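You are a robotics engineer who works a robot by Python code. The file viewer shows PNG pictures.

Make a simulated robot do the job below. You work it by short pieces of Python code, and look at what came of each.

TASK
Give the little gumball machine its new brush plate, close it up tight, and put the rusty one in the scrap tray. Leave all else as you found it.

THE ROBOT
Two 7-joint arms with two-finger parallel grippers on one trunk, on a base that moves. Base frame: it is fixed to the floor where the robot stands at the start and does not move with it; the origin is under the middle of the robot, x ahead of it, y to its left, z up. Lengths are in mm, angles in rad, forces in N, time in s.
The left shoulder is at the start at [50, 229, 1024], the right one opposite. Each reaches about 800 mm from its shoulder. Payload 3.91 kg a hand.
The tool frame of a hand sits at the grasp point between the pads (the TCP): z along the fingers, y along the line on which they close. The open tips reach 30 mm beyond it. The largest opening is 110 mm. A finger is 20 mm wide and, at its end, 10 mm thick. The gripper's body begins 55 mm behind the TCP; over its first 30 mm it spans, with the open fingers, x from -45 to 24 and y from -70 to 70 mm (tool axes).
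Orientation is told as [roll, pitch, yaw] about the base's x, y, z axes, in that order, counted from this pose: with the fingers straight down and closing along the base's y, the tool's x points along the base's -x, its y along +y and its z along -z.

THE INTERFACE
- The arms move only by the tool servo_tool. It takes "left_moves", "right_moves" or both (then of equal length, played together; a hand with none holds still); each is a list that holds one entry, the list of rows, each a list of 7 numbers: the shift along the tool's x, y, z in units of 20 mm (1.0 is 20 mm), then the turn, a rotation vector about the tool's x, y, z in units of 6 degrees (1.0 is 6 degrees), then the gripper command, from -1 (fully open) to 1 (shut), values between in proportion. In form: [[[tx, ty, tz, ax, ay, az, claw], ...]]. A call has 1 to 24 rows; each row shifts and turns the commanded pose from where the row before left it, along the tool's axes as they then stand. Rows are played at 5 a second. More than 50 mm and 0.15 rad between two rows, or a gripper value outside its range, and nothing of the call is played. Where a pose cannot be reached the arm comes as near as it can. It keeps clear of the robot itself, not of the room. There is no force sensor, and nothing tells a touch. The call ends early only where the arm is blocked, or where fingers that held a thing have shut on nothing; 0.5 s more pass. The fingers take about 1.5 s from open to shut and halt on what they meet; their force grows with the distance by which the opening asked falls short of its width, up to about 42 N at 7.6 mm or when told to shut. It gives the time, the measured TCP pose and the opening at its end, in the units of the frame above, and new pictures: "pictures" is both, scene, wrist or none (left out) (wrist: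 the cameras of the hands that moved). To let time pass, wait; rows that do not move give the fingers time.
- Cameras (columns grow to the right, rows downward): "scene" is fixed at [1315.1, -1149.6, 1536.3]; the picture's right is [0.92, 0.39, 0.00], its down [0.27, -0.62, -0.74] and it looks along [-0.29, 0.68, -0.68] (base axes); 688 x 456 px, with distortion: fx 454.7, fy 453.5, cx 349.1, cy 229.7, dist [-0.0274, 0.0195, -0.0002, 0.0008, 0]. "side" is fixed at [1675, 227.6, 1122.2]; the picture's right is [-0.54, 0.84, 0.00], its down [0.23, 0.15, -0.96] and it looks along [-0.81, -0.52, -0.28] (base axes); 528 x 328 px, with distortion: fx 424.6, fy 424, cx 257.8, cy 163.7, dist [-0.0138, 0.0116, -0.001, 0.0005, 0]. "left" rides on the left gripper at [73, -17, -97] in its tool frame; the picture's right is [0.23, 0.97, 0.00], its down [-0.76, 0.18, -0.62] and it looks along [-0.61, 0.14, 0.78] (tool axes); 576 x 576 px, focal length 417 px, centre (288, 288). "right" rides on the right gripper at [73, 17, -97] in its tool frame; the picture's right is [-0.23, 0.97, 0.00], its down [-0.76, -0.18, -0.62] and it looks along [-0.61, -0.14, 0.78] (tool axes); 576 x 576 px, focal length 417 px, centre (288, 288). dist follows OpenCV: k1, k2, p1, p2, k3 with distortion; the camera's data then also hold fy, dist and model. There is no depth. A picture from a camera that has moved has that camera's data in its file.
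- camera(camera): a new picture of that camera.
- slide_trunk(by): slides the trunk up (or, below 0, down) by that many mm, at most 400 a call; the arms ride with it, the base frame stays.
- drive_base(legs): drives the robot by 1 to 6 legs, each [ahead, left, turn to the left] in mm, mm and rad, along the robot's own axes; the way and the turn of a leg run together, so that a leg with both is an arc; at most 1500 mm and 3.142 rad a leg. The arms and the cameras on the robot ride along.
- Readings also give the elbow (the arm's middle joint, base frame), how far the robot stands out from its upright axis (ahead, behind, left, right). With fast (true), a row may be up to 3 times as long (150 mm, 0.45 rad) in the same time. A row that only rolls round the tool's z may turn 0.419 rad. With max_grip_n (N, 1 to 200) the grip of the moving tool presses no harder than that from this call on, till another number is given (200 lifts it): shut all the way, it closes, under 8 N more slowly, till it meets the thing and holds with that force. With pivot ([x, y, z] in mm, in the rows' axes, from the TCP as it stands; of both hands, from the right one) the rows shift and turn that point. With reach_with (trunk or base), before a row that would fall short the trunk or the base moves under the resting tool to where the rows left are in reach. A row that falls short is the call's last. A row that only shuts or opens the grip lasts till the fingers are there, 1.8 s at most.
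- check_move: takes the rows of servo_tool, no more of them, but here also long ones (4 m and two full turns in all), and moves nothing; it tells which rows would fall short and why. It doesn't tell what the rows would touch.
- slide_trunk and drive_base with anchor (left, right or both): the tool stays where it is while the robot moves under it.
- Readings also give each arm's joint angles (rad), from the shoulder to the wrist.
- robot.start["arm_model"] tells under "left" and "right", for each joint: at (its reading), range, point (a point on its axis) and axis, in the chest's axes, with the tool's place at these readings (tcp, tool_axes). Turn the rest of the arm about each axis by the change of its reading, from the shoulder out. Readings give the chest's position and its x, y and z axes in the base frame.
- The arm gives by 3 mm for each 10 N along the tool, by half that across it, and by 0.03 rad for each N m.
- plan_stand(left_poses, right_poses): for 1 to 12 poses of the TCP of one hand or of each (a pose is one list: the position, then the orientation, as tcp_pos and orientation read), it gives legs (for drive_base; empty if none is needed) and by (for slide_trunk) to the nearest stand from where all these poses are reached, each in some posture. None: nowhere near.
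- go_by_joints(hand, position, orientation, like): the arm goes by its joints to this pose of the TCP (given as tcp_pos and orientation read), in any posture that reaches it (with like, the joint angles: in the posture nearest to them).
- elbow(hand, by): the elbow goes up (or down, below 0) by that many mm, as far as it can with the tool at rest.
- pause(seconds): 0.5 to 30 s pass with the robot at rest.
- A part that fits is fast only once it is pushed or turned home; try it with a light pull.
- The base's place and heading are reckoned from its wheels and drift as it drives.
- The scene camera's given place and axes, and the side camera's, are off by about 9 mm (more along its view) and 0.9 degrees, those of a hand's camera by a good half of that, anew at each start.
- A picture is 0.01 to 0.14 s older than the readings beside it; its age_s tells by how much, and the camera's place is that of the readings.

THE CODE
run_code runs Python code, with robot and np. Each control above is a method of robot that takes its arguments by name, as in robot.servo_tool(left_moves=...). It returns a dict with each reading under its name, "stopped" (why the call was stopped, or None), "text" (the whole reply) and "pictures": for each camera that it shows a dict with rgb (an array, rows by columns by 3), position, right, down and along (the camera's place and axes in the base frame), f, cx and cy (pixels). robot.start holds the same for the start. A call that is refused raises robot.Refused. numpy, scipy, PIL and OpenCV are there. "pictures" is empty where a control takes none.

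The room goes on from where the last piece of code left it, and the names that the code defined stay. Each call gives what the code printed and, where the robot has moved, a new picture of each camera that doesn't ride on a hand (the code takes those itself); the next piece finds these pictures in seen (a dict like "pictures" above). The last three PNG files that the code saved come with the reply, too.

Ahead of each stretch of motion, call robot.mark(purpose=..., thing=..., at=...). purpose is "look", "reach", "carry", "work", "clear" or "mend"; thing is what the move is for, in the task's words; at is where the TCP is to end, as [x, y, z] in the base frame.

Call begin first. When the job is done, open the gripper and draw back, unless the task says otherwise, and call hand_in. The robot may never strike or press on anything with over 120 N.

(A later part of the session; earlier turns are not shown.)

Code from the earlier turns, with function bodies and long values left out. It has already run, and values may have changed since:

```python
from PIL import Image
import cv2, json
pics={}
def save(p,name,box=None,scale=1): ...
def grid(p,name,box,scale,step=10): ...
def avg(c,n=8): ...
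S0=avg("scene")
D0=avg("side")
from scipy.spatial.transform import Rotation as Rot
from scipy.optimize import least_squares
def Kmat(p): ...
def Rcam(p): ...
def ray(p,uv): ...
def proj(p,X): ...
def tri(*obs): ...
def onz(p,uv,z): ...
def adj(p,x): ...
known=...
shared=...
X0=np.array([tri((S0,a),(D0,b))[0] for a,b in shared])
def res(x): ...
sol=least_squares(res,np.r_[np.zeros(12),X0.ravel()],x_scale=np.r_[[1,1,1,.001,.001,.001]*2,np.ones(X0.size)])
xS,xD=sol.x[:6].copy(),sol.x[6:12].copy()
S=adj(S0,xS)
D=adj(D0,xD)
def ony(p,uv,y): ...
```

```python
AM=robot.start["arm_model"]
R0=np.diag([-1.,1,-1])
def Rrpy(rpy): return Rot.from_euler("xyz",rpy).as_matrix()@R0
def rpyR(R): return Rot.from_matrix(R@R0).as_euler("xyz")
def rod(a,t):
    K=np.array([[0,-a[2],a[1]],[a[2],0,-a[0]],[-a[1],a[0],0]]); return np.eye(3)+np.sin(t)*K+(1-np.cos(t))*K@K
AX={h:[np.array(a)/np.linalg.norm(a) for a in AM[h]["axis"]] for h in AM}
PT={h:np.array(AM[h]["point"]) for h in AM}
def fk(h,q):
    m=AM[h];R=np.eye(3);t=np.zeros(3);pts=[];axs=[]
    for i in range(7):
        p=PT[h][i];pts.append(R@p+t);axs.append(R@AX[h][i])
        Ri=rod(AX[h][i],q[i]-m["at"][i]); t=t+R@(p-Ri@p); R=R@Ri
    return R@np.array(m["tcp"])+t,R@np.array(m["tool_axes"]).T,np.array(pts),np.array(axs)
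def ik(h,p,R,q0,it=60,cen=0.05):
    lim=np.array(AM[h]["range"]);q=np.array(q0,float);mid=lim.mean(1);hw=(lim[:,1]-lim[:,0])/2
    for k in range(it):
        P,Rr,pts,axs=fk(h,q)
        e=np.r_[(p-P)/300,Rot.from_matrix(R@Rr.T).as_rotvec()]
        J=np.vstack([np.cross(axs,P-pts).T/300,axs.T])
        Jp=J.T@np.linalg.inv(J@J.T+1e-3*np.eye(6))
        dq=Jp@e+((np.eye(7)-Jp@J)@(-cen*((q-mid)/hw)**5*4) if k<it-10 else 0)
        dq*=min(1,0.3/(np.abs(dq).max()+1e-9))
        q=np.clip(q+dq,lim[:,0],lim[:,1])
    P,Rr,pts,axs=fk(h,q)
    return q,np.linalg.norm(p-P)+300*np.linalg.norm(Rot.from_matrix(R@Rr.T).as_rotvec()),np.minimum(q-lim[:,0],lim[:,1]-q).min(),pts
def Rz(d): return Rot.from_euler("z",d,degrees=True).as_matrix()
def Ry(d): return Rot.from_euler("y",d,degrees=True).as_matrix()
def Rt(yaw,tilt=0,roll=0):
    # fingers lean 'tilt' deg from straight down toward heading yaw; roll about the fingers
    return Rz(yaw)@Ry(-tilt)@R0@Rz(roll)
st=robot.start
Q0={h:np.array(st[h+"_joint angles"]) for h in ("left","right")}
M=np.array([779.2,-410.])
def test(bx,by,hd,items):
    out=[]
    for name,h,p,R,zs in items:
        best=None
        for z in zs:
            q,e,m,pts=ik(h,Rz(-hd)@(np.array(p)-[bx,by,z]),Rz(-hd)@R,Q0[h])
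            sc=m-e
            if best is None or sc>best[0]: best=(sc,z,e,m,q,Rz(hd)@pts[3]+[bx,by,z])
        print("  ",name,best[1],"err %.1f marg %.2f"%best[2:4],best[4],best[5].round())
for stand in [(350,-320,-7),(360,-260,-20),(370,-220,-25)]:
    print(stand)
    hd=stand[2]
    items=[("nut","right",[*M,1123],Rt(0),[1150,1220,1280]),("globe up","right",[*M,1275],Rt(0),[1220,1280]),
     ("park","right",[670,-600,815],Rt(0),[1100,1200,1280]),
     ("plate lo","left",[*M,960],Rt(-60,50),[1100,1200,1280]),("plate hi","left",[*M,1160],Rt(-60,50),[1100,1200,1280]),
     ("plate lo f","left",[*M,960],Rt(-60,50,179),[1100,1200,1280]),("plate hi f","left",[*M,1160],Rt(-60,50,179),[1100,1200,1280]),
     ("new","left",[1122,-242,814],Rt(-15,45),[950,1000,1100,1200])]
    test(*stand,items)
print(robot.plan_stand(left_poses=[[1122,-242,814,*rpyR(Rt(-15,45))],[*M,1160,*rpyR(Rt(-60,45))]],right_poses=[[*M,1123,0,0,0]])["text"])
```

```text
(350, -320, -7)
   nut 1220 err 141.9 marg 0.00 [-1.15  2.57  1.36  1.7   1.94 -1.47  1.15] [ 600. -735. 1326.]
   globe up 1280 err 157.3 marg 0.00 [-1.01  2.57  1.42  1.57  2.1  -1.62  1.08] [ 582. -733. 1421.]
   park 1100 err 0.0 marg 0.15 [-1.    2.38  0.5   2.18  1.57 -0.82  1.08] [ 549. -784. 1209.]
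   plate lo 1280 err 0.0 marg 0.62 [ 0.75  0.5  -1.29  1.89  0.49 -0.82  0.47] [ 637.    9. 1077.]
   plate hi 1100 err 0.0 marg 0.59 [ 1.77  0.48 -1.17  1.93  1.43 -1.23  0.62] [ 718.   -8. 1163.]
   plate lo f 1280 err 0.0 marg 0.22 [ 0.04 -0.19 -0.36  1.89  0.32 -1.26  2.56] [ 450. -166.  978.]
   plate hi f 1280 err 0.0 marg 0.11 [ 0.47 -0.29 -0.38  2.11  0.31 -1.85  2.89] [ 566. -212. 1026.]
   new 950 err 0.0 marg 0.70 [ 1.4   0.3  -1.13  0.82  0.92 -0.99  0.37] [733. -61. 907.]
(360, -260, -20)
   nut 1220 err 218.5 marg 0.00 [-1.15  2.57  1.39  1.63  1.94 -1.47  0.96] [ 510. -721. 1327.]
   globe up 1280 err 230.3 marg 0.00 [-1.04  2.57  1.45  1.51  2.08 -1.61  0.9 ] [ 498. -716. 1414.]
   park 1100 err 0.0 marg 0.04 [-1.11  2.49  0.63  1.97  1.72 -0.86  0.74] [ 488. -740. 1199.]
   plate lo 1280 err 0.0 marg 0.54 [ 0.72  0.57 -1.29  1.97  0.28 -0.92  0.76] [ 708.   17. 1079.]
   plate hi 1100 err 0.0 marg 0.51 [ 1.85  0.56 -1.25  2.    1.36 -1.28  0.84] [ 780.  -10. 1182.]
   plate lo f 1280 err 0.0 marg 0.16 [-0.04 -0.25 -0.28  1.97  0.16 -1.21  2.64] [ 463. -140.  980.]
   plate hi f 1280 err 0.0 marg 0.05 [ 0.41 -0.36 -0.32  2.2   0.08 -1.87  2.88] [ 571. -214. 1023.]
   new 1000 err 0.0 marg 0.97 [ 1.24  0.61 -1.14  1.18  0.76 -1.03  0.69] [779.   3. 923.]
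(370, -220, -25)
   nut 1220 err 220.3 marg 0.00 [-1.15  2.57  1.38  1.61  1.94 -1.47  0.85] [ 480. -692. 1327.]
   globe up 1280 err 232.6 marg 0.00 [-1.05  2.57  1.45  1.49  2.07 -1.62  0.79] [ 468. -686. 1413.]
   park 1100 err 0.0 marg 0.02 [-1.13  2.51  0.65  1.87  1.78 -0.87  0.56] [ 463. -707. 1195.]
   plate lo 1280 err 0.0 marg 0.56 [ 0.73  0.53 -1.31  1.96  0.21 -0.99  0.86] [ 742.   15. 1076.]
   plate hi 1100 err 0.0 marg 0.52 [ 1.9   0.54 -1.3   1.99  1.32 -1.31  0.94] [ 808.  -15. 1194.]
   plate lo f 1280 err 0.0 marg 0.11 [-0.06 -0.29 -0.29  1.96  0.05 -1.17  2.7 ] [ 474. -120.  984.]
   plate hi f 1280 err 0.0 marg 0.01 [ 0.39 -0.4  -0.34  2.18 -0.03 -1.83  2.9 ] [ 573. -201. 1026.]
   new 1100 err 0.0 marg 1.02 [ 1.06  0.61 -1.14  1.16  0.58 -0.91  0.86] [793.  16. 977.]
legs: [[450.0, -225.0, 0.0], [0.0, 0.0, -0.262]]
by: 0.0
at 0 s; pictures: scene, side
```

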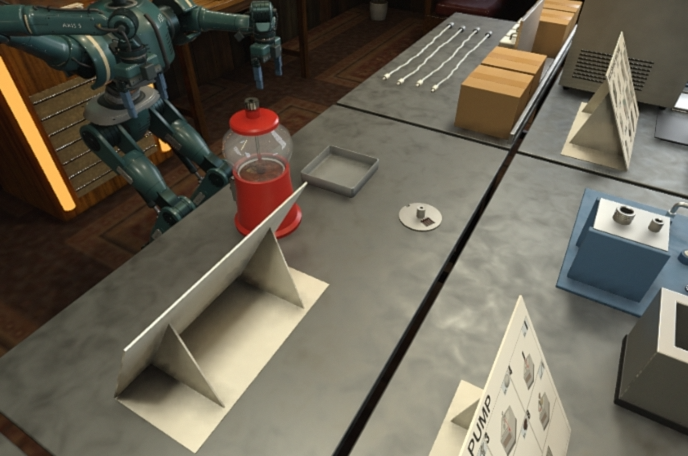

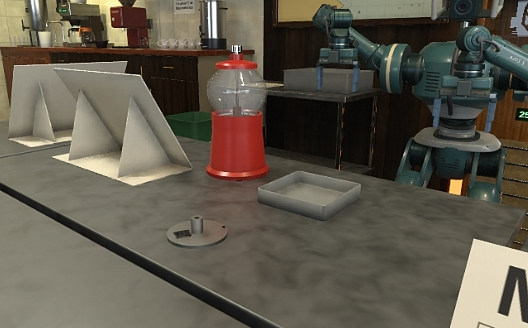

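```python
seedN=np.array([1.4,0.6,-1.2,1.8,1.2,-1.3,0.5]); seedF=np.array([1.2,0.6,-1.2,1.8,0.8,-1.1,-2.4])
def test(bx,by,hd,z,items):
    for name,h,p,R,sd in items:
        q,e,m,pts=ik(h,Rz(-hd)@(np.array(p)-[bx,by,z]),Rz(-hd)@R,sd)
        print("  %-10s"%name,"err %.1f marg %.2f"%(e,m),q,(Rz(hd)@pts[3]+[bx,by,z]).round())
items=[("nut","right",[*M,1123],Rt(0),seedN),("globe up","right",[*M,1275],Rt(0),seedN),
     ("park","right",[670,-600,815],Rt(0),seedN),("park2","right",[660,-760,815],Rt(0),seedN),("card","right",[600,-650,1130],Rt(-15,25),seedN),
     ("plate lo f","left",[*M,960],Rt(-60,50,180),seedF),("plate hi f","left",[*M,1160],Rt(-60,50,180),seedF),
     ("tray f","left",[868,-152,820],Rt(-30,50,180),seedF),
     ("new","left",[1122,-242,814],Rt(-15,50,180),seedF),("new","left",[1126,-235,814],Rt(-45,50,180),seedF),("new","left",[1122,-250,814],Rt(15,50,180),seedF)]
for stand in [(360,-260,-20,1180),(370,-260,-15,1180),(360,-260,-20,1220)]:
    print(stand);test(*stand,items)
for c,uvs in (("right",[(0,533),(190,517),(742,466)]),("left",[(0,340),(178,387),(650,513)])):
    for uv in uvs: print(c,onz(pics[c],np.array(uv)/1.5,784))
for uv in [(336,104),(0,358),(103,280),(207,197),(0,413),(55,456)]: print(uv,onz(S,uv,784))
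print("legs",onz(pics["right"],np.array((770,165))/1.5,0),onz(pics["right"],np.array((80,245))/1.5,0),onz(pics["left"],np.array((475,165))/1.5,0))
```

```text
(360, -260, -20, 1180)
  nut        err 0.0 marg 0.38 [ 1.94  0.22 -1.63  1.48  1.93 -1.62  0.91] [ 581. -635. 1290.]
  globe up   err 0.0 marg 0.13 [ 2.21  0.1  -1.6   1.11  2.14 -1.87  0.74] [ 559. -588. 1365.]
  park       err 0.0 marg 0.64 [ 1.05  0.87 -1.49  1.85  1.16 -1.37  0.67] [ 429. -766. 1074.]
  park2      err 0.0 marg 0.71 [ 0.99  1.06 -1.34  1.57  1.29 -1.29  0.16] [ 373. -787. 1092.]
  card       err 0.0 marg 0.14 [ 1.75  1.38 -1.24  2.37  1.62 -1.63  0.91] [ 297. -801. 1201.]
  plate lo f err 0.0 marg 0.37 [ 1.3   0.62 -1.64  2.14  0.51 -0.98 -2.04] [ 780.    6. 1109.]
  plate hi f err 0.0 marg 0.38 [ 1.8   0.62 -1.45  2.13  1.18 -1.13 -2.17] [ 782.    4. 1242.]
  tray f     err 0.0 marg 0.46 [ 0.56  1.19 -1.29  2.05 -0.04 -0.71 -1.76] [ 652.  177. 1071.]
  new        err 0.0 marg 0.83 [ 1.12  0.49 -1.54  0.86  0.54 -0.51 -2.04] [ 768.  -29. 1056.]
  new        err 263.4 marg 0.00 [ 0.96  0.45 -0.96  0.62  1.57 -0.53 -3.  ] [ 753.  -31. 1026.]
  new        err 0.0 marg 0.53 [ 1.06  0.19 -1.23  0.56  0.19 -0.92 -1.72] [ 754. -117. 1035.]
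(370, -260, -15, 1180)
  nut        err 0.0 marg 0.39 [ 1.96  0.36 -1.65  1.62  1.94 -1.62  1.  ] [ 602. -652. 1292.]
  globe up   err 0.0 marg 0.15 [ 2.24  0.25 -1.62  1.27  2.17 -1.86  0.84] [ 577. -610. 1369.]
  park       err 0.0 marg 0.55 [ 0.97  1.01 -1.44  1.96  1.13 -1.35  0.72] [ 439. -777. 1080.]
  park2      err 0.0 marg 0.77 [ 0.89  1.23 -1.28  1.67  1.31 -1.24  0.19] [ 380. -796. 1108.]
  card       err 0.0 marg 0.06 [ 1.51  1.55 -0.94  2.45  1.67 -1.66  0.9 ] [ 301. -799. 1190.]
  plate lo f err 0.0 marg 0.42 [ 1.34  0.51 -1.68  2.09  0.53 -0.96 -2.04] [ 775.    7. 1113.]
  plate hi f err 0.0 marg 0.43 [ 1.81  0.51 -1.46  2.09  1.18 -1.09 -2.18] [ 775.    7. 1249.]
  tray f     err 0.0 marg 0.49 [ 0.66  1.1  -1.36  2.03  0.01 -0.72 -1.84] [ 644.  180. 1058.]
  new        err 0.0 marg 0.74 [ 1.14  0.35 -1.58  0.77  0.59 -0.49 -2.09] [ 762.  -37. 1056.]
  new        err 290.0 marg 0.00 [ 1.01  0.31 -0.95  0.5   1.57 -0.55 -3.  ] [ 749.  -44. 1030.]
  new        err 0.0 marg 0.32 [ 1.09  0.   -1.24  0.36  0.18 -0.83 -1.76] [ 742. -141. 1044.]
(360, -260, -20, 1220)
  nut        err 0.0 marg 0.43 [ 1.86  0.23 -1.65  1.53  1.85 -1.57  0.94] [ 587. -641. 1306.]
  globe up   err 0.0 marg 0.21 [ 2.15  0.15 -1.6   1.24  2.1  -1.8   0.8 ] [ 564. -606. 1388.]
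  park       err 0.0 marg 0.69 [ 0.94  0.83 -1.45  1.77  1.08 -1.32  0.63] [ 427. -756. 1089.]
  park2      err 0.0 marg 0.78 [ 0.9   1.01 -1.32  1.48  1.25 -1.23  0.13] [ 379. -779. 1112.]
  card       err 0.0 marg 0.09 [ 1.54  1.42 -1.18  2.43  1.5  -1.55  0.92] [ 287. -800. 1226.]
  plate lo f err 0.0 marg 0.43 [ 1.2   0.62 -1.66  2.08  0.4  -0.93 -2.04] [ 772.    7. 1122.]
  plate hi f err 0.0 marg 0.34 [ 1.72  0.63 -1.5   2.17  1.05 -1.09 -2.13] [ 786.    5. 1259.]
  tray f     err 0.0 marg 0.58 [ 0.49  1.12 -1.28  1.94 -0.16 -0.66 -1.7 ] [ 649.  167. 1088.]
  new        err 0.0 marg 0.64 [ 1.06  0.39 -1.56  0.67  0.52 -0.4  -2.03] [ 761.  -56. 1077.]
  new        err 368.8 marg 0.00 [ 0.95  0.3  -0.7   0.33  1.58 -0.55 -3.  ] [ 750.  -74. 1058.]
  new        err 4.1 marg 0.17 [ 1.05  0.02 -1.19  0.2   0.11 -0.71 -1.7 ] [ 738. -166. 1072.]
right [ 556.79 -677.26  784.  ]
right [ 572.69 -534.55  784.  ]
right [ 610.78 -155.12  784.  ]
left [617.75 -87.47 784.  ]
left [625.95  -8.45 784.  ]
left [654.02 252.5  784.  ]
(336, 104) [672.04 252.25 784.  ]
(0, 358) [ 520.67 -971.47  784.  ]
(103, 280) [ 549.13 -741.22  784.  ]
(207, 197) [ 578.71 -396.58  784.  ]
(0, 413) [  620.74 -1046.57   784.  ]
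(55, 456) [  767.94 -1061.27   784.  ]
legs [715.94 188.39   0.  ] [  578.99 -1012.71     0.  ] [692.71 203.2    0.  ]
at 0 s; pictures: none, as the robot has not moved
```

```python
n=tri((S,(407.5,205)),(D,(222.8,226.3)))[0]; w=tri((S,(427,221.5)),(D,(182,233.3)))[0]
NP=np.array([1136.,-246.])
print(n,np.degrees(np.arctan2(*(n[:2]-NP)[::-1])),np.degrees(np.arctan2(*(w[:2]-NP)[::-1])))
for z in (925,930):
    w=onz(S,(250.5,170),z);c=onz(S,(260.8,170.5),z);print(c,np.degrees(np.arctan2(*(w-c)[:2][::-1])))
items=[("card","right",[620,-630,1150],Rt(-15,25),seedN)]
for y in (-80,-90,-100): items.append(("obs%d"%y,"left",[800,-255,1130],Rt(y,100,180),seedF))
for y in (-90,-105,-120): 
    items+=[("lo%d"%y,"left",[*M,960],Rt(y,48,180),seedF),("hi","left",[*M,1160],Rt(y,48,180),seedF)]
for y in (0,15,30):items.append(("new%d"%y,"left",np.array([1136,-246,803])-20*Rt(y,48,180)[:,2],Rt(y,48,180),seedF))
for y in (-40,-70,-105):items.append(("tray%d"%y,"left",[868,-152,820],Rt(y,48,180),seedF))
test(360,-260,-20,1190,items)
```

```text
[1093.73 -218.14  788.27] 146.60973600303376 -33.51007107150912
[ 771.17 -399.62  925.  ] -161.39885170574385
[ 775.59 -405.72  930.  ] -161.39885170574397
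  card       err 0.0 marg 0.18 [ 1.9   1.26 -1.38  2.33  1.63 -1.63  0.99] [ 329. -800. 1230.]
  obs-80     err 0.0 marg 0.26 [ 0.23  1.22 -0.44  2.26 -0.    0.27 -1.92] [ 625.  194. 1082.]
  obs-90     err 0.0 marg 0.37 [ 0.91  1.34 -1.18  2.14  0.36  0.53 -2.17] [ 657.  193. 1142.]
  obs-100    err 266.4 marg 0.00 [ 0.42 -0.15  0.49  2.02  1.63 -1.83 -3.  ] [ 605. -145.  915.]
  lo-90      err 0.0 marg 0.26 [ 1.89  0.5  -2.31  1.96  0.98 -0.13 -2.42] [ 785.  -25. 1264.]
  hi         err 10.8 marg 0.00 [ 1.48  0.64 -1.14  1.96  1.57 -1.11 -3.  ] [ 787.   10. 1175.]
  lo-105     err 193.6 marg 0.00 [ 1.09  0.65 -1.29  1.82  1.57 -0.87 -3.  ] [ 761.   22. 1075.]
  hi         err 116.8 marg 0.00 [ 1.21  0.45 -0.77  1.83  1.6  -1.44 -3.  ] [ 782.  -39. 1103.]
  lo-120     err 299.9 marg 0.00 [ 0.86  0.48 -0.92  1.66  1.58 -1.29 -3.  ] [ 738.  -18. 1015.]
  hi         err 199.4 marg 0.00 [ 1.12  0.27 -0.57  1.67  1.61 -1.71 -3.  ] [ 772.  -90. 1075.]
  new0       err 0.0 marg 0.71 [ 1.05  0.35 -1.35  0.75  0.38 -0.75 -1.9 ] [ 761.  -68. 1047.]
  new15      err 0.0 marg 0.47 [ 1.07  0.17 -1.23  0.5   0.24 -0.89 -1.76] [ 753. -125. 1046.]
  new30      err 23.6 marg 0.30 [ 1.1   0.04 -1.22  0.33  0.19 -1.04 -1.58] [ 747. -163. 1056.]
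  tray-40    err 0.0 marg 0.53 [ 0.67  1.23 -1.41  1.99  0.08 -0.5  -1.92] [ 657.  179. 1096.]
  tray-70    err 269.5 marg 0.00 [ 0.2   1.12 -0.69  1.78  1.58 -0.52 -3.  ] [ 620.  181. 1051.]
  tray-105   err 480.2 marg 0.00 [ 0.26  0.73 -0.26  1.43  1.59 -1.42 -3.  ] [628. 102. 968.]
at 0 s; pictures: none, as the robot has not moved
```

```python
seedG=np.array([1.3,0.6,-1.4,1.8,-1.6,1.0,0.2])
def testpath(bx,by,hd,z,h,items,sd,n=6):
    q=sd;prev=None
    for name,p,R in items:
        p=np.array(p,float);wm=9;we=0
        for s in (np.linspace(0,1,n+1)[1:] if prev else [1]):
            pp=p if prev is None else prev[0]+(p-prev[0])*s
            RR=R if prev is None else Rot.from_rotvec(Rot.from_matrix(R@prev[1].T).as_rotvec()*s).as_matrix()@prev[1]
            q,e,m,pts=ik(h,Rz(-hd)@(pp-[bx,by,z]),Rz(-hd)@RR,q,it=30);wm=min(wm,m);we=max(we,e)
        prev=(p,R)
        print("  %-10s"%name,"err %.1f marg %.2f"%(we,wm),q,(Rz(hd)@pts[3]+[bx,by,z]).round())
def G(p,R,d=20): return np.array(p,float)-d*R[:,2],R
for roll,sd in ((180,seedG),(0,seedN)):
  it=[("obs",[810,-255,1130],Rt(-100,100 if roll else 45,roll)),("lo",*G([*M,950],Rt(-112,48,roll))),("hi",*G([*M,1150],Rt(-112,48,roll))),
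    ("trayhi",*G([868,-152,950],Rt(-70,48,roll))),("tray",*G([868,-152,806],Rt(-70,48,roll))),("newhi",*G([1100,-246,880],Rt(15,48,roll))),("new",*G([1136,-246,803],Rt(15,48,roll))),("mid",*G([950,-300,1050],Rt(-50,48,roll))),("hi",*G([*M,1150],Rt(-112,48,roll)))]
  for stand in [(360,-260,-20,1190),(365,-270,-25,1180)]:
    print(roll,stand);testpath(*stand,"left",it,sd)
```

```text
180 (360, -260, -20, 1190)
  obs        err 0.0 marg 0.54 [ 0.43  1.05 -0.48  1.98 -0.36  0.79 -1.49] [ 654.  159. 1051.]
  lo         err 0.0 marg 0.55 [ 1.11  0.67 -1.29  1.76 -1.4   0.94 -0.73] [ 763.   26. 1082.]
  hi         err 0.0 marg 0.70 [ 1.56  0.66 -1.23  1.76 -1.12  1.15 -0.52] [ 786.   15. 1193.]
  trayhi     err 0.0 marg 0.42 [ 0.9   1.5  -1.21  2.06 -1.33  0.54 -0.57] [ 625.  215. 1169.]
  tray       err 0.0 marg 0.49 [ 0.5   1.26 -1.13  1.79 -1.28  0.34 -0.91] [ 642.  190. 1097.]
  newhi      err 0.0 marg 0.03 [ 1.41  0.41 -1.89  1.09 -2.45  1.11  1.71] [ 791.  -59. 1138.]
  new        err 0.0 marg 0.44 [ 1.24  0.16 -1.97  0.5  -2.33  0.8   1.59] [ 768. -132. 1083.]
  mid        err 0.0 marg 0.30 [ 1.46  0.97 -1.43  1.92 -2.02  0.89  0.55] [ 748.  102. 1171.]
  hi         err 0.0 marg 0.58 [ 1.56  0.66 -1.24  1.76 -1.12  1.15 -0.52] [ 786.   15. 1194.]
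180 (365, -270, -25, 1180)
  obs        err 0.0 marg 0.44 [ 0.2   1.32 -0.34  2.07 -0.03  0.76 -1.75] [ 665.  172. 1101.]
  lo         err 0.0 marg 0.45 [ 1.07  0.83 -1.23  1.9  -1.42  0.93 -0.67] [ 778.   29. 1078.]
  hi         err 0.0 marg 0.57 [ 1.55  0.81 -1.18  1.88 -1.12  1.17 -0.45] [ 802.   13. 1183.]
  trayhi     err 0.0 marg 0.33 [ 0.86  1.7  -1.24  2.13 -1.15  0.46 -0.72] [ 627.  202. 1199.]
  tray       err 0.0 marg 0.41 [ 0.4   1.44 -1.12  1.87 -0.95  0.22 -1.18] [ 664.  180. 1129.]
  newhi      err 0.0 marg 0.02 [ 1.39  0.63 -1.8   1.29 -2.52  1.2   1.73] [ 811.  -42. 1128.]
  new        err 0.0 marg 0.38 [ 1.3   0.43 -1.95  0.86 -2.45  0.92  1.75] [ 805.  -99. 1095.]
  mid        err 0.0 marg 0.26 [ 1.42  1.14 -1.35  2.03 -2.    0.92  0.56] [ 754.  103. 1162.]
  hi         err 0.0 marg 0.47 [ 1.56  0.82 -1.2   1.88 -1.11  1.16 -0.45] [ 802.   14. 1185.]
0 (360, -260, -20, 1190)
  obs        err 0.0 marg 0.50 [ 1.24  1.07 -0.92  2.01  1.95 -1.27 -0.49] [ 724.  133. 1149.]
  lo         err 0.0 marg 0.51 [ 0.94  0.61 -1.06  1.76  1.61 -1.09 -0.72] [ 747.   17. 1043.]
  hi         err 0.0 marg 0.69 [ 1.37  0.58 -0.97  1.76  1.86 -1.32 -0.45] [ 788.   -6. 1147.]
  trayhi     err 0.0 marg 0.42 [ 0.53  1.48 -0.82  2.06  1.77 -0.58 -0.56] [ 622.  215. 1159.]
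  tray       err 0.0 marg 0.48 [ 0.16  1.17 -0.68  1.79  1.67 -0.49 -0.83] [ 616.  189. 1062.]
  newhi      err 0.0 marg 0.62 [ 0.82  0.22 -0.6   1.09 -0.15 -1.28  1.07] [724. -89. 993.]
  new        err 0.0 marg 0.47 [ 0.98  0.12 -0.83  0.5  -0.07 -0.9   1.26] [ 741. -133. 1029.]
  mid        err 0.0 marg 0.60 [ 1.04  0.85 -0.89  1.92  1.02 -1.14  0.39] [ 742.   82. 1092.]
  hi         err 0.0 marg 0.58 [ 1.37  0.58 -0.98  1.76  1.86 -1.32 -0.45] [ 788.   -5. 1148.]
0 (365, -270, -25, 1180)
  obs        err 0.0 marg 0.42 [ 1.21  1.27 -0.86  2.1   2.03 -1.24 -0.49] [ 726.  136. 1154.]
  lo         err 0.0 marg 0.41 [ 0.89  0.77 -1.    1.9   1.62 -1.06 -0.65] [ 764.   22. 1041.]
  hi         err 0.0 marg 0.57 [ 1.35  0.73 -0.92  1.88  1.89 -1.32 -0.38] [ 805.   -7. 1140.]
  trayhi     err 0.0 marg 0.33 [ 0.66  1.72 -1.06  2.13  2.04 -0.43 -0.75] [ 630.  201. 1208.]
  tray       err 0.0 marg 0.41 [ 0.15  1.42 -0.85  1.87  2.07 -0.26 -1.08] [ 656.  182. 1120.]
  newhi      err 0.0 marg 0.61 [ 0.76  0.42 -0.65  1.29 -0.03 -1.37  1.14] [747. -67. 983.]
  new        err 0.0 marg 0.68 [ 0.82  0.32 -0.7   0.86 -0.08 -1.06  1.21] [ 751. -104.  988.]
  mid        err 0.0 marg 0.48 [ 0.94  1.02 -0.77  2.03  1.05 -1.16  0.42] [ 752.   85. 1089.]
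  hi         err 0.0 marg 0.47 [ 1.36  0.73 -0.92  1.88  1.89 -1.32 -0.38] [ 805.   -7. 1140.]
at 0 s; pictures: none, as the robot has not moved
```

```python
BX,BY,HD=365,-270,-23
def torobot(p,R): return Rz(-HD)@(np.array(p,float)-[BX,BY,0]),Rz(-HD)@R
def show(r):
    global st
    st=r
    print("stopped:",r["stopped"],"t",r["clock"])
    for h in("left","right"):
        if h+"_tcp_pos" in r: print(h,np.array(r[h+"_tcp_pos"]),np.degrees(r[h+"_orientation"]),"w",r[h+"_width"],np.array(r[h+"_joint angles"]))
pR,RR=torobot([620,-630,1150],Rt(-15,25)); pL,RL=torobot([809,-243,1130],Rt(-100,100,180))
qR=ik("right",pR-[0,0,1185],RR,seedN);qL=ik("left",pL-[0,0,1185],RL,seedG)
print(pR,qR[:3],pL,qL[:3])
robot.mark(purpose="reach",thing="gumball machine",at=pR.tolist())
show(robot.slide_trunk(by=160))
show(robot.go_by_joints(hand="right",position=pR.tolist(),orientation=rpyR(RR).tolist(),like=qR[0].tolist()))
robot.mark(purpose="reach",thing="gumball machine",at=pL.tolist())
show(robot.go_by_joints(hand="left",position=pL.tolist(),orientation=rpyR(RL).tolist(),like=qL[0].tolist()))
print(st["text"])
```

```text
[ 375.39 -231.75 1150.  ] (array([ 1.96,  1.17, -1.43,  2.31,  1.64, -1.6 ,  1.02]), np.float64(3.9406244296721626e-13), np.float64(0.19895375903566181)) [ 398.15  198.34 1130.  ] (array([ 0.2 ,  1.23, -0.3 ,  2.04, -0.16,  0.8 , -1.64]), np.float64(4.717341422751933e-13), np.float64(0.47081185163164374))
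stopped: None t 2.5
left [ 503.3   88.7 1096.7] [0.   0.   0.06] w 109.8 [ 1.47  0.34 -1.08  1.44  1.4  -2.01  1.04]
right [ 367.9 -310.  1158.5] [ 0.    0.   -0.06] w 109.8 [-0.26  2.21  0.49  1.99  2.2  -1.47  0.63]
stopped: None t 7.1
left [ 504.1   89.  1097. ] [0.   0.   0.06] w 109.8 [ 1.48  0.34 -1.09  1.43  1.41 -2.    1.04]
right [ 374.6 -232.2 1149.6] [ -0.17 -24.92   7.79] w 109.8 [ 1.9   1.16 -1.36  2.31  1.64 -1.63  1.02]
Traceback (most recent call last):
  File "code10", line 17, in <module>
    show(robot.go_by_joints(hand="left",position=pL.tolist(),orientation=rpyR(RL).tolist(),like=qL[0].tolist()))
         ~~~~~~~~~~~~~~~~~~^^^^^^^^^^^^^^^^^^^^^^^^^^^^^^^^^^^^^^^^^^^^^^^^^^^^^^^^^^^^^^^^^^^^^^^^^^^^^^^^^^^^
Refused: it found no way there; nothing moved
at 7 s; pictures: scene, side
```

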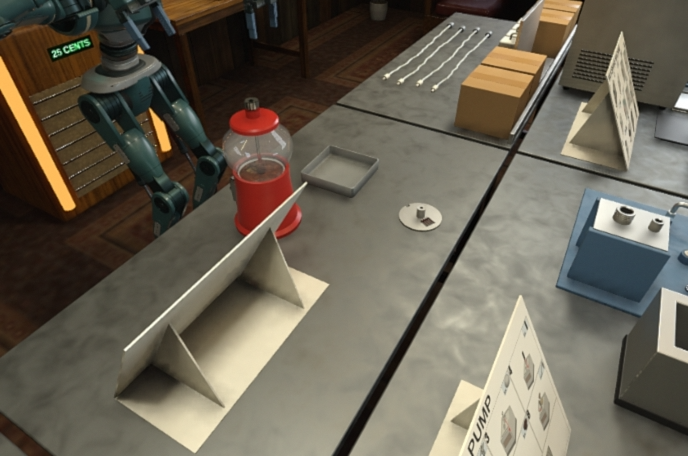

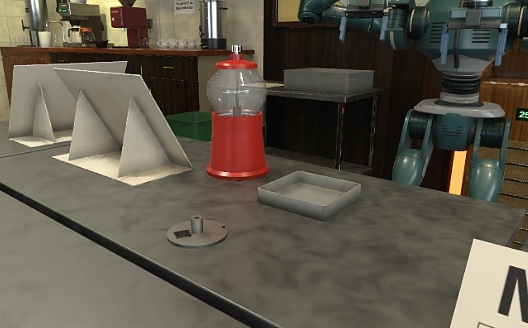

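```python
def pose(h,r=None):
    r=r or st
    return np.array(r[h+"_tcp_pos"],float),Rrpy(r[h+"_orientation"])
def claw(w): return float(np.clip(1-2*w/110,-1,1))
grip={"left":-1.,"right":-1.}
def rows_from(start,poses,claws):
    p,R=start;rows=[]
    for (P,RR),c in zip(poses,claws):
        rows.append([*(R.T@(P-p)/20),*(np.degrees(Rot.from_matrix(R.T@RR).as_rotvec())/6),c]);p,R=P,RR
    return [[float(v) for v in r] for r in rows]
def chest(r=None):
    r=r or st
    return np.array(r["chest position"],float),np.array(r["chest axes"],float).T
q0=np.array(st["left_joint angles"]);cp,cR=chest()
for qt in (qL[0],):
    ps=[]
    for s in np.linspace(0,1,13):
        P,R,_,_=fk("left",q0+(qt-q0)*s);print(round(s,2),cp+cR@P,(cR@R)[:,2],(cR@R)[:,0])
print(st["text"])
p=robot.camera(camera="right")["pictures"]["right"]
Image.fromarray(p["rgb"]).rotate(180).resize((1152,1152),Image.LANCZOS).save("a.png")
```

```text
0.0 [ 503.71   88.74 1095.87] [-0.  0. -1.] [-1. -0.  0.]
0.08 [ 541.57   91.16 1073.07] [ 0.17 -0.17 -0.97] [-0.97  0.12 -0.19]
0.17 [ 578.54  103.4  1060.96] [ 0.37 -0.29 -0.89] [-0.88  0.21 -0.43]
0.25 [ 610.5   125.28 1058.76] [ 0.56 -0.35 -0.75] [-0.7   0.29 -0.65]
0.33 [ 633.5   154.22 1065.47] [ 0.72 -0.36 -0.59] [-0.45  0.4  -0.8 ]
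0.42 [ 644.51  185.67 1079.6 ] [ 0.85 -0.36 -0.39] [-0.16  0.54 -0.83]
0.5 [ 642.    214.22 1098.96] [ 0.91 -0.36 -0.19] [ 0.12  0.69 -0.71]
0.58 [ 625.97  234.8  1120.39] [ 0.92 -0.38  0.01] [ 0.34  0.82 -0.45]
0.67 [ 597.64  244.06 1139.9 ] [ 0.88 -0.45  0.17] [ 0.47  0.88 -0.09]
0.75 [ 558.87  241.35 1153.15] [ 0.78 -0.56  0.28] [0.48 0.82 0.31]
0.83 [ 511.56  229.05 1156.41] [ 0.63 -0.71  0.32] [0.39 0.65 0.65]
0.92 [ 457.42  212.29 1147.63] [ 0.44 -0.85  0.29] [0.2  0.41 0.89]
1.0 [ 398.05  197.84 1127.3 ] [ 0.22 -0.96  0.17] [-0.04  0.17  0.98]
clock: 7.1
left_tcp_pos: [504.1, 89.0, 1097.0]
left_orientation: [0.0, 0.0, 0.001]
left_width: 109.8
left_joint angles: [1.475, 0.337, -1.086, 1.433, 1.407, -2.005, 1.038]
left_elbow: [349.5, 314.7, 1161.5]
right_tcp_pos: [374.6, -232.2, 1149.6]
right_orientation: [-0.003, -0.435, 0.136]
right_width: 109.8
right_joint angles: [1.899, 1.164, -1.365, 2.309, 1.641, -1.628, 1.021]
right_elbow: [182.6, -507.0, 1235.7]
trunk travel left (down, up): [-404.0, 99.0]
robot x, y, heading: [0.5, 0.7, -0.005]
stands out: [550.0, 295.0, 387.0, 568.0]
chest position: [-0.1, -0.5, 1182.3]
chest axes: [[1.0, 0.0, 0.0], [0.0, 1.0, 0.0], [0.0, 0.0, 1.0]]
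at 7 s; pictures: a.png
```

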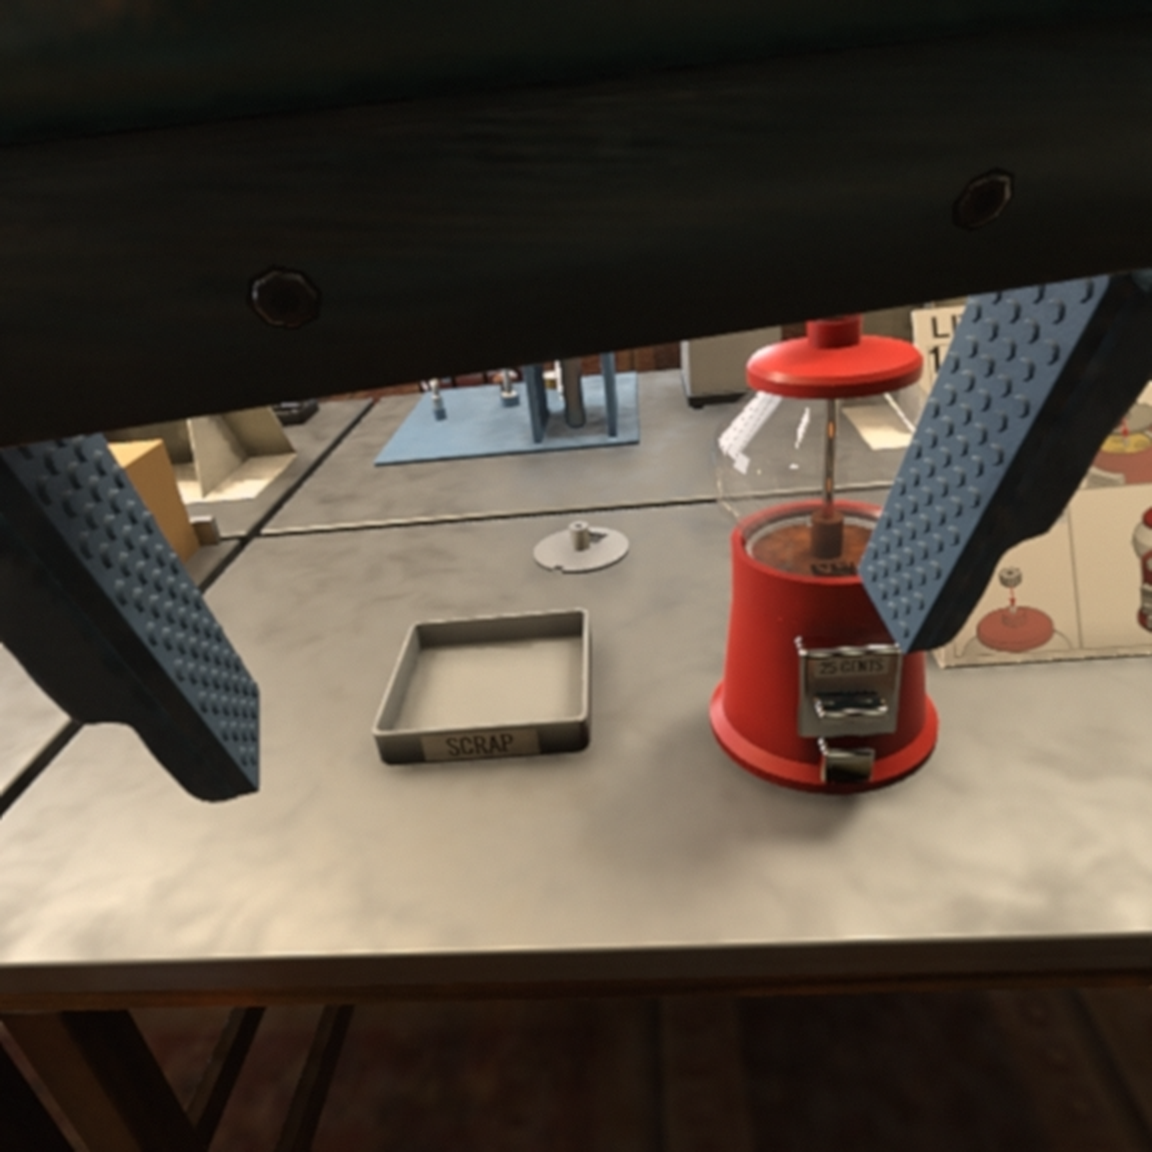

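```python
RA=avg("right")
def unrot(uv,s=2): return np.array([575.5-uv[0]/s,575.5-uv[1]/s])
c=onz(RA,unrot((826,552)),927);w=onz(RA,unrot((835,570)),927);print(c,w,np.degrees(np.arctan2(*(w-c)[:2][::-1])))
a=onz(RA,unrot((798,643)),895);b=onz(RA,unrot((899,648)),895);print(a,b,np.degrees(np.arctan2(*(a-b)[:2][::-1]))+90)
def dev(q0,qt):
    Ps=np.array([fk("left",q0+(qt-q0)*s)[0] for s in np.linspace(0,1,25)])
    a,b=Ps[0],Ps[-1];t=np.clip((Ps-a)@(b-a)/((b-a)@(b-a)),0,1)
    return np.linalg.norm(Ps-(a+t[:,None]*(b-a)),axis=1).max(),min(a[2],b[2])-Ps[:,2].min()
for yaw in(-105,-120,-135):
  for tilt in (90,100):
    P=np.r_[M-170*np.array([np.cos(np.radians(yaw)),np.sin(np.radians(yaw))]),1140]
    pL,RL=torobot(P,Rt(yaw,tilt,180))
    for sd in ([0.5,1.0,-0.6,1.9,-0.3,0.9,-1.4],[1.0,1.0,-1.1,1.9,-0.3,0.9,-1.4],[1.5,1.0,-1.6,1.9,0,0.9,-1.6]):
        q,e,m,pts=ik("left",pL-cp,RL,sd,cen=0.01)
        print(yaw,tilt,pL,q,round(e,1),round(m,2),np.round(dev(q0,q)))
it=[("obs",[864,-263,1140],Rt(-120,95,180))]
for y in(-130,-145,-160): it+=[("lo%d"%y,*G([*M,950],Rt(y,48,180))),("hi",*G([*M,1150],Rt(y,48,180)))]
testpath(BX,BY,HD,1183,"left",it,[1.0,1.0,-1.1,1.9,-0.3,0.9,-1.4])
```

```text
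[ 807.67 -427.82  927.  ] [ 778.63 -424.26  927.  ] 173.01398651762864
[ 740.45 -386.73  895.  ] [ 720.21 -447.96  895.  ] 161.7051573028931
-105 90 [ 412.32  201.32 1140.  ] [ 0.53  1.26 -0.5   1.95 -0.35  0.92 -1.38] 0.0 0.56 [212.  17.]
-105 90 [ 412.32  201.32 1140.  ] [ 0.88  1.36 -0.93  1.95 -0.15  0.89 -1.56] 0.0 0.56 [200.  14.]
-105 90 [ 412.32  201.32 1140.  ] [ 1.37  1.4  -1.49  1.95  0.    0.88 -1.69] 0.0 0.56 [189.   7.]
-105 100 [ 412.32  201.32 1140.  ] [ 0.38  1.17 -0.4   1.93 -0.23  0.93 -1.52] 0.0 0.58 [199.  24.]
-105 100 [ 412.32  201.32 1140.  ] [ 0.7   1.32 -0.83  1.93  0.03  0.91 -1.75] 0.0 0.58 [185.  23.]
-105 100 [ 412.32  201.32 1140.  ] [ 1.22  1.37 -1.42  1.93  0.21  0.92 -1.91] 0.0 0.58 [169.  14.]
-120 90 [ 456.69  201.7  1140.  ] [ 0.87  0.98 -0.69  1.56 -0.45  1.33 -1.32] 0.0 0.67 [238.   6.]
-120 90 [ 456.69  201.7  1140.  ] [ 1.06  1.07 -1.    1.56 -0.27  1.28 -1.46] 0.0 0.72 [231.   7.]
-120 90 [ 456.69  201.7  1140.  ] [ 1.41  1.12 -1.48  1.56 -0.05  1.26 -1.63] 0.0 0.75 [220.   6.]
-120 100 [ 456.69  201.7  1140.  ] [ 0.76  0.93 -0.62  1.55 -0.34  1.32 -1.39] 0.0 0.69 [229.   9.]
-120 100 [ 456.69  201.7  1140.  ] [ 0.95  1.04 -0.94  1.55 -0.14  1.28 -1.55] 0.0 0.72 [220.  10.]
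-120 100 [ 456.69  201.7  1140.  ] [ 1.29  1.11 -1.43  1.55  0.09  1.28 -1.74] 0.0 0.73 [208.   9.]
-135 90 [ 499.66  190.59 1140.  ] [ 1.14  0.71 -0.87  1.1  -0.45  1.72 -1.37] 0.0 0.29 [263.   2.]
-135 90 [ 499.66  190.59 1140.  ] [ 1.25  0.76 -1.11  1.1  -0.3   1.68 -1.47] 0.0 0.33 [257.   3.]
-135 90 [ 499.66  190.59 1140.  ] [ 1.45  0.8  -1.49  1.1  -0.08  1.65 -1.62] 0.0 0.35 [248.   5.]
-135 100 [ 499.66  190.59 1140.  ] [ 1.05  0.67 -0.8   1.09 -0.35  1.71 -1.38] 0.0 0.3 [257.   3.]
-135 100 [ 499.66  190.59 1140.  ] [ 1.16  0.74 -1.05  1.09 -0.19  1.68 -1.49] 0.0 0.33 [251.   5.]
-135 100 [ 499.66  190.59 1140.  ] [ 1.36  0.78 -1.44  1.09  0.04  1.67 -1.64] 0.0 0.34 [242.   7.]
  obs        err 0.0 marg 0.73 [ 1.    1.05 -0.96  1.56 -0.21  1.28 -1.5 ] [ 738.  104. 1101.]
  lo-130     err 0.0 marg 0.76 [ 1.2   0.69 -1.35  1.65 -1.12  1.12 -1.12] [ 789.   -4. 1096.]
  hi         err 0.0 marg 0.69 [ 1.63  0.68 -1.32  1.63 -0.86  1.31 -0.89] [ 803.  -13. 1204.]
  lo-145     err 0.0 marg 0.70 [ 1.29  0.58 -1.44  1.46 -0.98  1.31 -1.4 ] [ 800.  -40. 1110.]
  hi         err 0.0 marg 0.53 [ 1.72  0.57 -1.45  1.44 -0.69  1.48 -1.19] [ 806.  -45. 1225.]
  lo-160     err 0.0 marg 0.52 [ 1.38  0.44 -1.56  1.26 -0.87  1.49 -1.66] [ 806.  -83. 1129.]
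  hi         err 0.0 marg 0.34 [ 1.79  0.44 -1.58  1.24 -0.57  1.67 -1.47] [ 805.  -85. 1245.]
at 7 s; pictures: none, as the robot has not moved
```

```python
yaw=-105
P=np.r_[M-170*np.array([np.cos(np.radians(yaw)),np.sin(np.radians(yaw))]),1140]
pL,RL=torobot(P,Rt(yaw,100,180))
robot.mark(purpose="reach",thing="gumball machine",at=pL.tolist())
show(robot.go_by_joints(hand="left",position=pL.tolist(),orientation=rpyR(RL).tolist(),like=[1.22,1.37,-1.42,1.93,0.21,0.92,-1.91]))
th=np.radians(HD)+0.005
al=Rz(-np.degrees(th)/2+0.29)[:2,:2]@np.array([BX,BY])/(np.sin(th/2)/(th/2))
print(al)
if st["stopped"] is None:
    robot.mark(purpose="reach",thing="gumball machine",at=[620,-630,1150])
    show(robot.drive_base(legs=[[float(al[0]),float(al[1]),float(th)]]))
    print(st["text"])
    RB=avg("right");LB=avg("left")
    Image.fromarray(RB["rgb"]).rotate(180).resize((1440,1440),Image.LANCZOS).save("a.png")
    Image.fromarray(LB["rgb"]).rotate(180).resize((1152,1152),Image.LANCZOS).save("b.png")
```

```text
Traceback (most recent call last):
  File "code13", line 6, in <module>
    show(robot.go_by_joints(hand="left",position=pL.tolist(),orientation=rpyR(RL).tolist(),like=[1.22,1.37,-1.42,1.93,0.21,0.92,-1.91]))
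         ~~~~~~~~~~~~~~~~~~^^^^^^^^^^^^^^^^^^^^^^^^^^^^^^^^^^^^^^^^^^^^^^^^^^^^^^^^^^^^^^^^^^^^^^^^^^^^^^^^^^^^^^^^^^^^^^^^^^^^^^^^^^^^
Refused: it found no way there; nothing moved
at 7 s; pictures: scene, side
```

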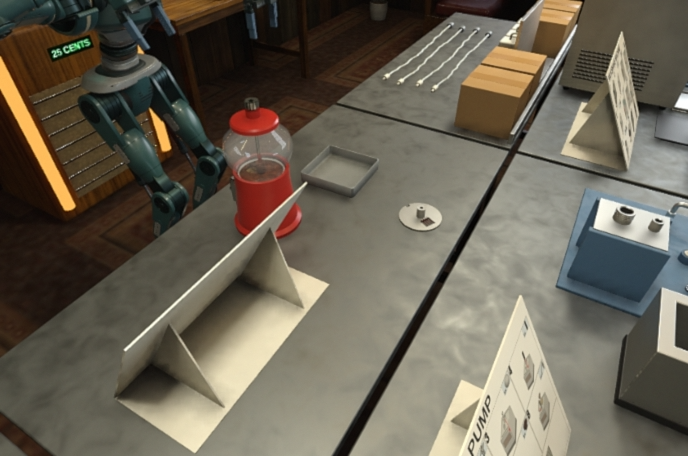

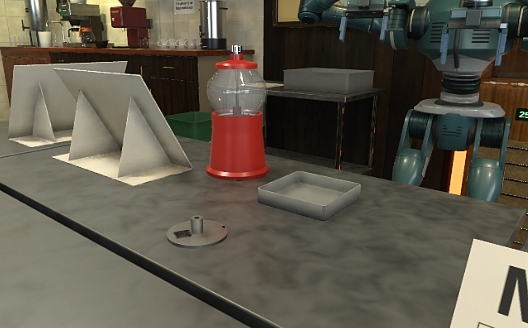

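```python
qt=np.array([1.22,1.37,-1.42,1.93,0.21,0.92,-1.91])
def fkw(h,q):
    cp,cR=chest();P,R,_,_=fk(h,q);return cp+cR@P,cR@R
ps=[fkw("left",q0+(qt-q0)*s) for s in np.linspace(0,1,25)[1:]]
rows=rows_from(pose("left"),ps,[-1]*24)
print(np.array(rows))
r=robot.check_move(left_moves=[rows]);print(r["text"]);print(r.keys())
```

```text
[[-1.    0.12  0.41  0.53 -0.94  0.79 -1.  ]
 [-0.97  0.31  0.32  0.37 -1.03  0.86 -1.  ]
 [-0.89  0.46  0.28  0.21 -1.08  0.94 -1.  ]
 [-0.77  0.58  0.23  0.06 -1.09  1.02 -1.  ]
 [-0.64  0.67  0.17 -0.09 -1.08  1.11 -1.  ]
 [-0.5   0.72  0.11 -0.22 -1.05  1.19 -1.  ]
 [-0.37  0.73  0.04 -0.33 -1.    1.27 -1.  ]
 [-0.24  0.71 -0.03 -0.42 -0.94  1.35 -1.  ]
 [-0.13  0.65 -0.11 -0.49 -0.88  1.43 -1.  ]
 [-0.06  0.57 -0.19 -0.54 -0.81  1.49 -1.  ]
 [-0.02  0.48 -0.28 -0.58 -0.75  1.55 -1.  ]
 [-0.02  0.39 -0.36 -0.6  -0.69  1.59 -1.  ]
 [-0.05  0.3  -0.44 -0.62 -0.64  1.63 -1.  ]
 [-0.12  0.24 -0.52 -0.63 -0.61  1.65 -1.  ]
 [-0.21  0.21 -0.59 -0.64 -0.58  1.67 -1.  ]
 [-0.32  0.21 -0.66 -0.66 -0.56  1.67 -1.  ]
 [-0.43  0.25 -0.71 -0.68 -0.54  1.66 -1.  ]
 [-0.54  0.34 -0.75 -0.71 -0.52  1.63 -1.  ]
 [-0.62  0.46 -0.77 -0.75 -0.49  1.6  -1.  ]
 [-0.67  0.62 -0.79 -0.8  -0.46  1.56 -1.  ]
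 [-0.69  0.8  -0.78 -0.85 -0.41  1.51 -1.  ]
 [-0.65  0.99 -0.76 -0.9  -0.35  1.45 -1.  ]
 [-0.57  1.18 -0.72 -0.95 -0.28  1.39 -1.  ]
 [-0.44  1.35 -0.67 -0.99 -0.18  1.32 -1.  ]]
every row is in reach
dict_keys(['stopped', 'text', 'every row is in reach', 'pictures'])
at 7 s; pictures: scene, side
```

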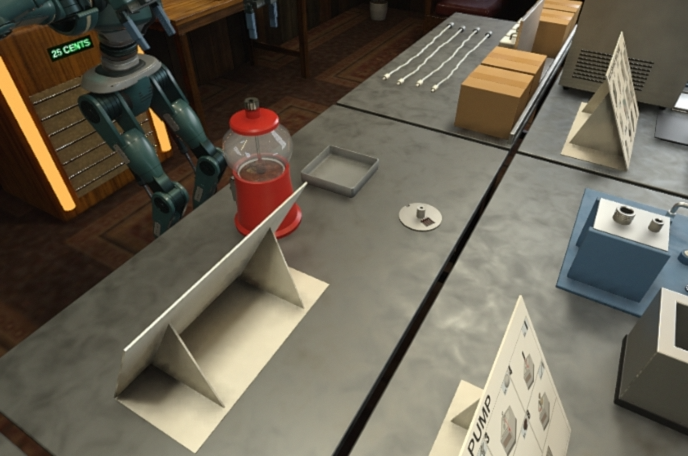

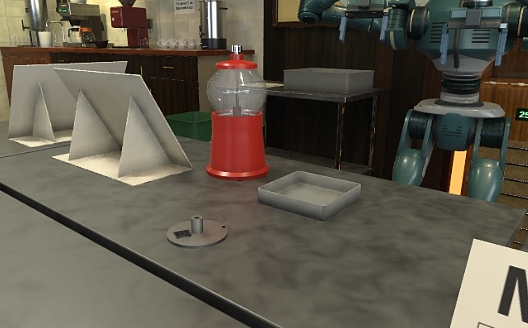

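```python
ps=[fkw("left",q0+(qt-q0)*s) for s in np.linspace(0,1,35)[1:]]
rows=rows_from(pose("left"),ps,[-1]*34)
robot.mark(purpose="reach",thing="gumball machine",at=pL.tolist())
show(robot.servo_tool(left_moves=[rows[:12]]))
try:
    show(robot.go_by_joints(hand="left",position=pL.tolist(),orientation=rpyR(RL).tolist(),like=qt.tolist()))
except robot.Refused as e:
    print(e); show(robot.servo_tool(left_moves=[rows[12:]]))
print(st["text"])
```

```text
stopped: None t 10.0
left [ 641.2  143.5 1103.7] [ 35.92 -43.95 -69.44] w 109.8 [ 1.35  0.69 -1.16  1.61  0.96 -0.99 -0.01]
right [ 374.7 -232.1 1149.9] [ -0.06 -24.92   7.79] w 109.8 [ 1.9   1.17 -1.37  2.31  1.64 -1.63  1.02]
it found no way there; nothing moved
stopped: None t 14.9
left [ 412.2  201.4 1139.9] [-178.59   80.1   -80.44] w 109.8 [ 0.9   1.35 -1.06  1.93  0.11  0.91 -1.83]
right [ 375.1 -231.3 1150.7] [ -0.06 -24.92   7.79] w 109.8 [ 1.9   1.16 -1.37  2.31  1.64 -1.62  1.02]
clock: 14.9
left_tcp_pos: [412.2, 201.4, 1139.9]
left_orientation: [-3.117, 1.398, -1.404]
left_width: 109.8
left_joint angles: [0.899, 1.351, -1.065, 1.934, 0.112, 0.908, -1.833]
left_elbow: [123.6, 527.5, 1139.0]
right_tcp_pos: [375.1, -231.3, 1150.7]
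right_orientation: [-0.001, -0.435, 0.136]
right_width: 109.8
right_joint angles: [1.895, 1.164, -1.367, 2.313, 1.637, -1.625, 1.025]
right_elbow: [182.4, -505.5, 1232.5]
left joints allow a turn about the tool's z of: [1.222, -5.061]
trunk travel left (down, up): [-404.0, 99.0]
robot x, y, heading: [0.5, 0.7, -0.005]
stands out: [483.0, 295.0, 593.0, 568.0]
chest position: [0.4, 0.2, 1183.9]
chest axes: [[1.0, 0.0, 0.0], [0.0, 1.0, 0.0], [0.0, 0.0, 1.0]]
at 15 s; pictures: scene, side
```

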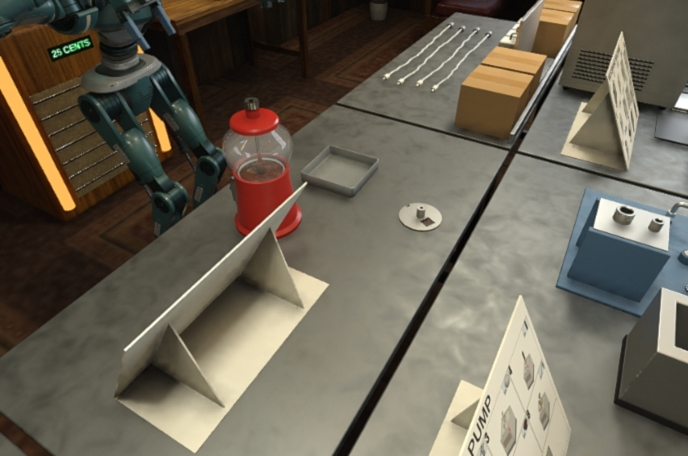

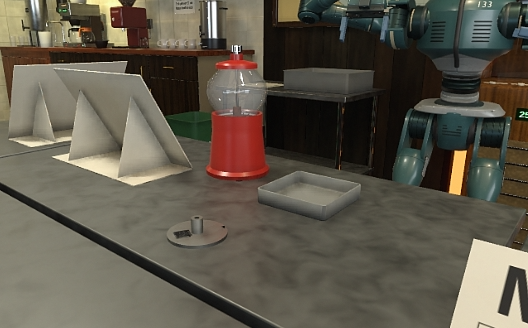

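```python
th=np.radians(HD)+0.005
al=Rz(-np.degrees(th)/2+0.29)[:2,:2]@np.array([BX,BY])/(np.sin(th/2)/(th/2))
print(al)
robot.mark(purpose="reach",thing="gumball machine",at=[620,-630,1150])
show(robot.drive_base(legs=[[float(al[0]),float(al[1]),float(th)]]))
print(st["text"])
RB=avg("right");LB=avg("left")
Image.fromarray(RB["rgb"]).rotate(180).resize((1440,1440),Image.LANCZOS).save("a.png")
Image.fromarray(LB["rgb"]).rotate(180).resize((1152,1152),Image.LANCZOS).save("b.png")
```

```text
[ 414.7  -192.01]
stopped: None t 17.8
left [ 829.3 -240.7 1140.7] [-179.34   80.1  -103.48] w 109.8 [ 0.9   1.35 -1.06  1.93  0.11  0.91 -1.83]
right [ 629.9 -628.2 1150. ] [ -0.06 -24.98 -14.27] w 109.8 [ 1.9   1.16 -1.37  2.31  1.64 -1.62  1.02]
clock: 17.8
left_tcp_pos: [829.3, -240.7, 1140.7]
left_orientation: [-3.13, 1.398, -1.806]
left_width: 109.8
left_joint angles: [0.901, 1.347, -1.065, 1.932, 0.11, 0.909, -1.827]
left_elbow: [681.5, 170.2, 1140.8]
right_tcp_pos: [629.9, -628.2, 1150.0]
right_orientation: [-0.001, -0.436, -0.249]
right_width: 109.8
right_joint angles: [1.895, 1.164, -1.367, 2.313, 1.637, -1.625, 1.025]
right_elbow: [345.9, -810.6, 1233.5]
trunk travel left (down, up): [-405.0, 98.0]
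robot x, y, heading: [369.6, -270.5, -0.388]
stands out: [483.0, 295.0, 593.0, 567.0]
chest position: [370.2, -271.2, 1185.2]
chest axes: [[0.9261, -0.3772, 0.0004], [0.3772, 0.9261, -0.0002], [-0.0003, 0.0004, 1.0]]
at 18 s; pictures: scene, side, a.png, b.png
```

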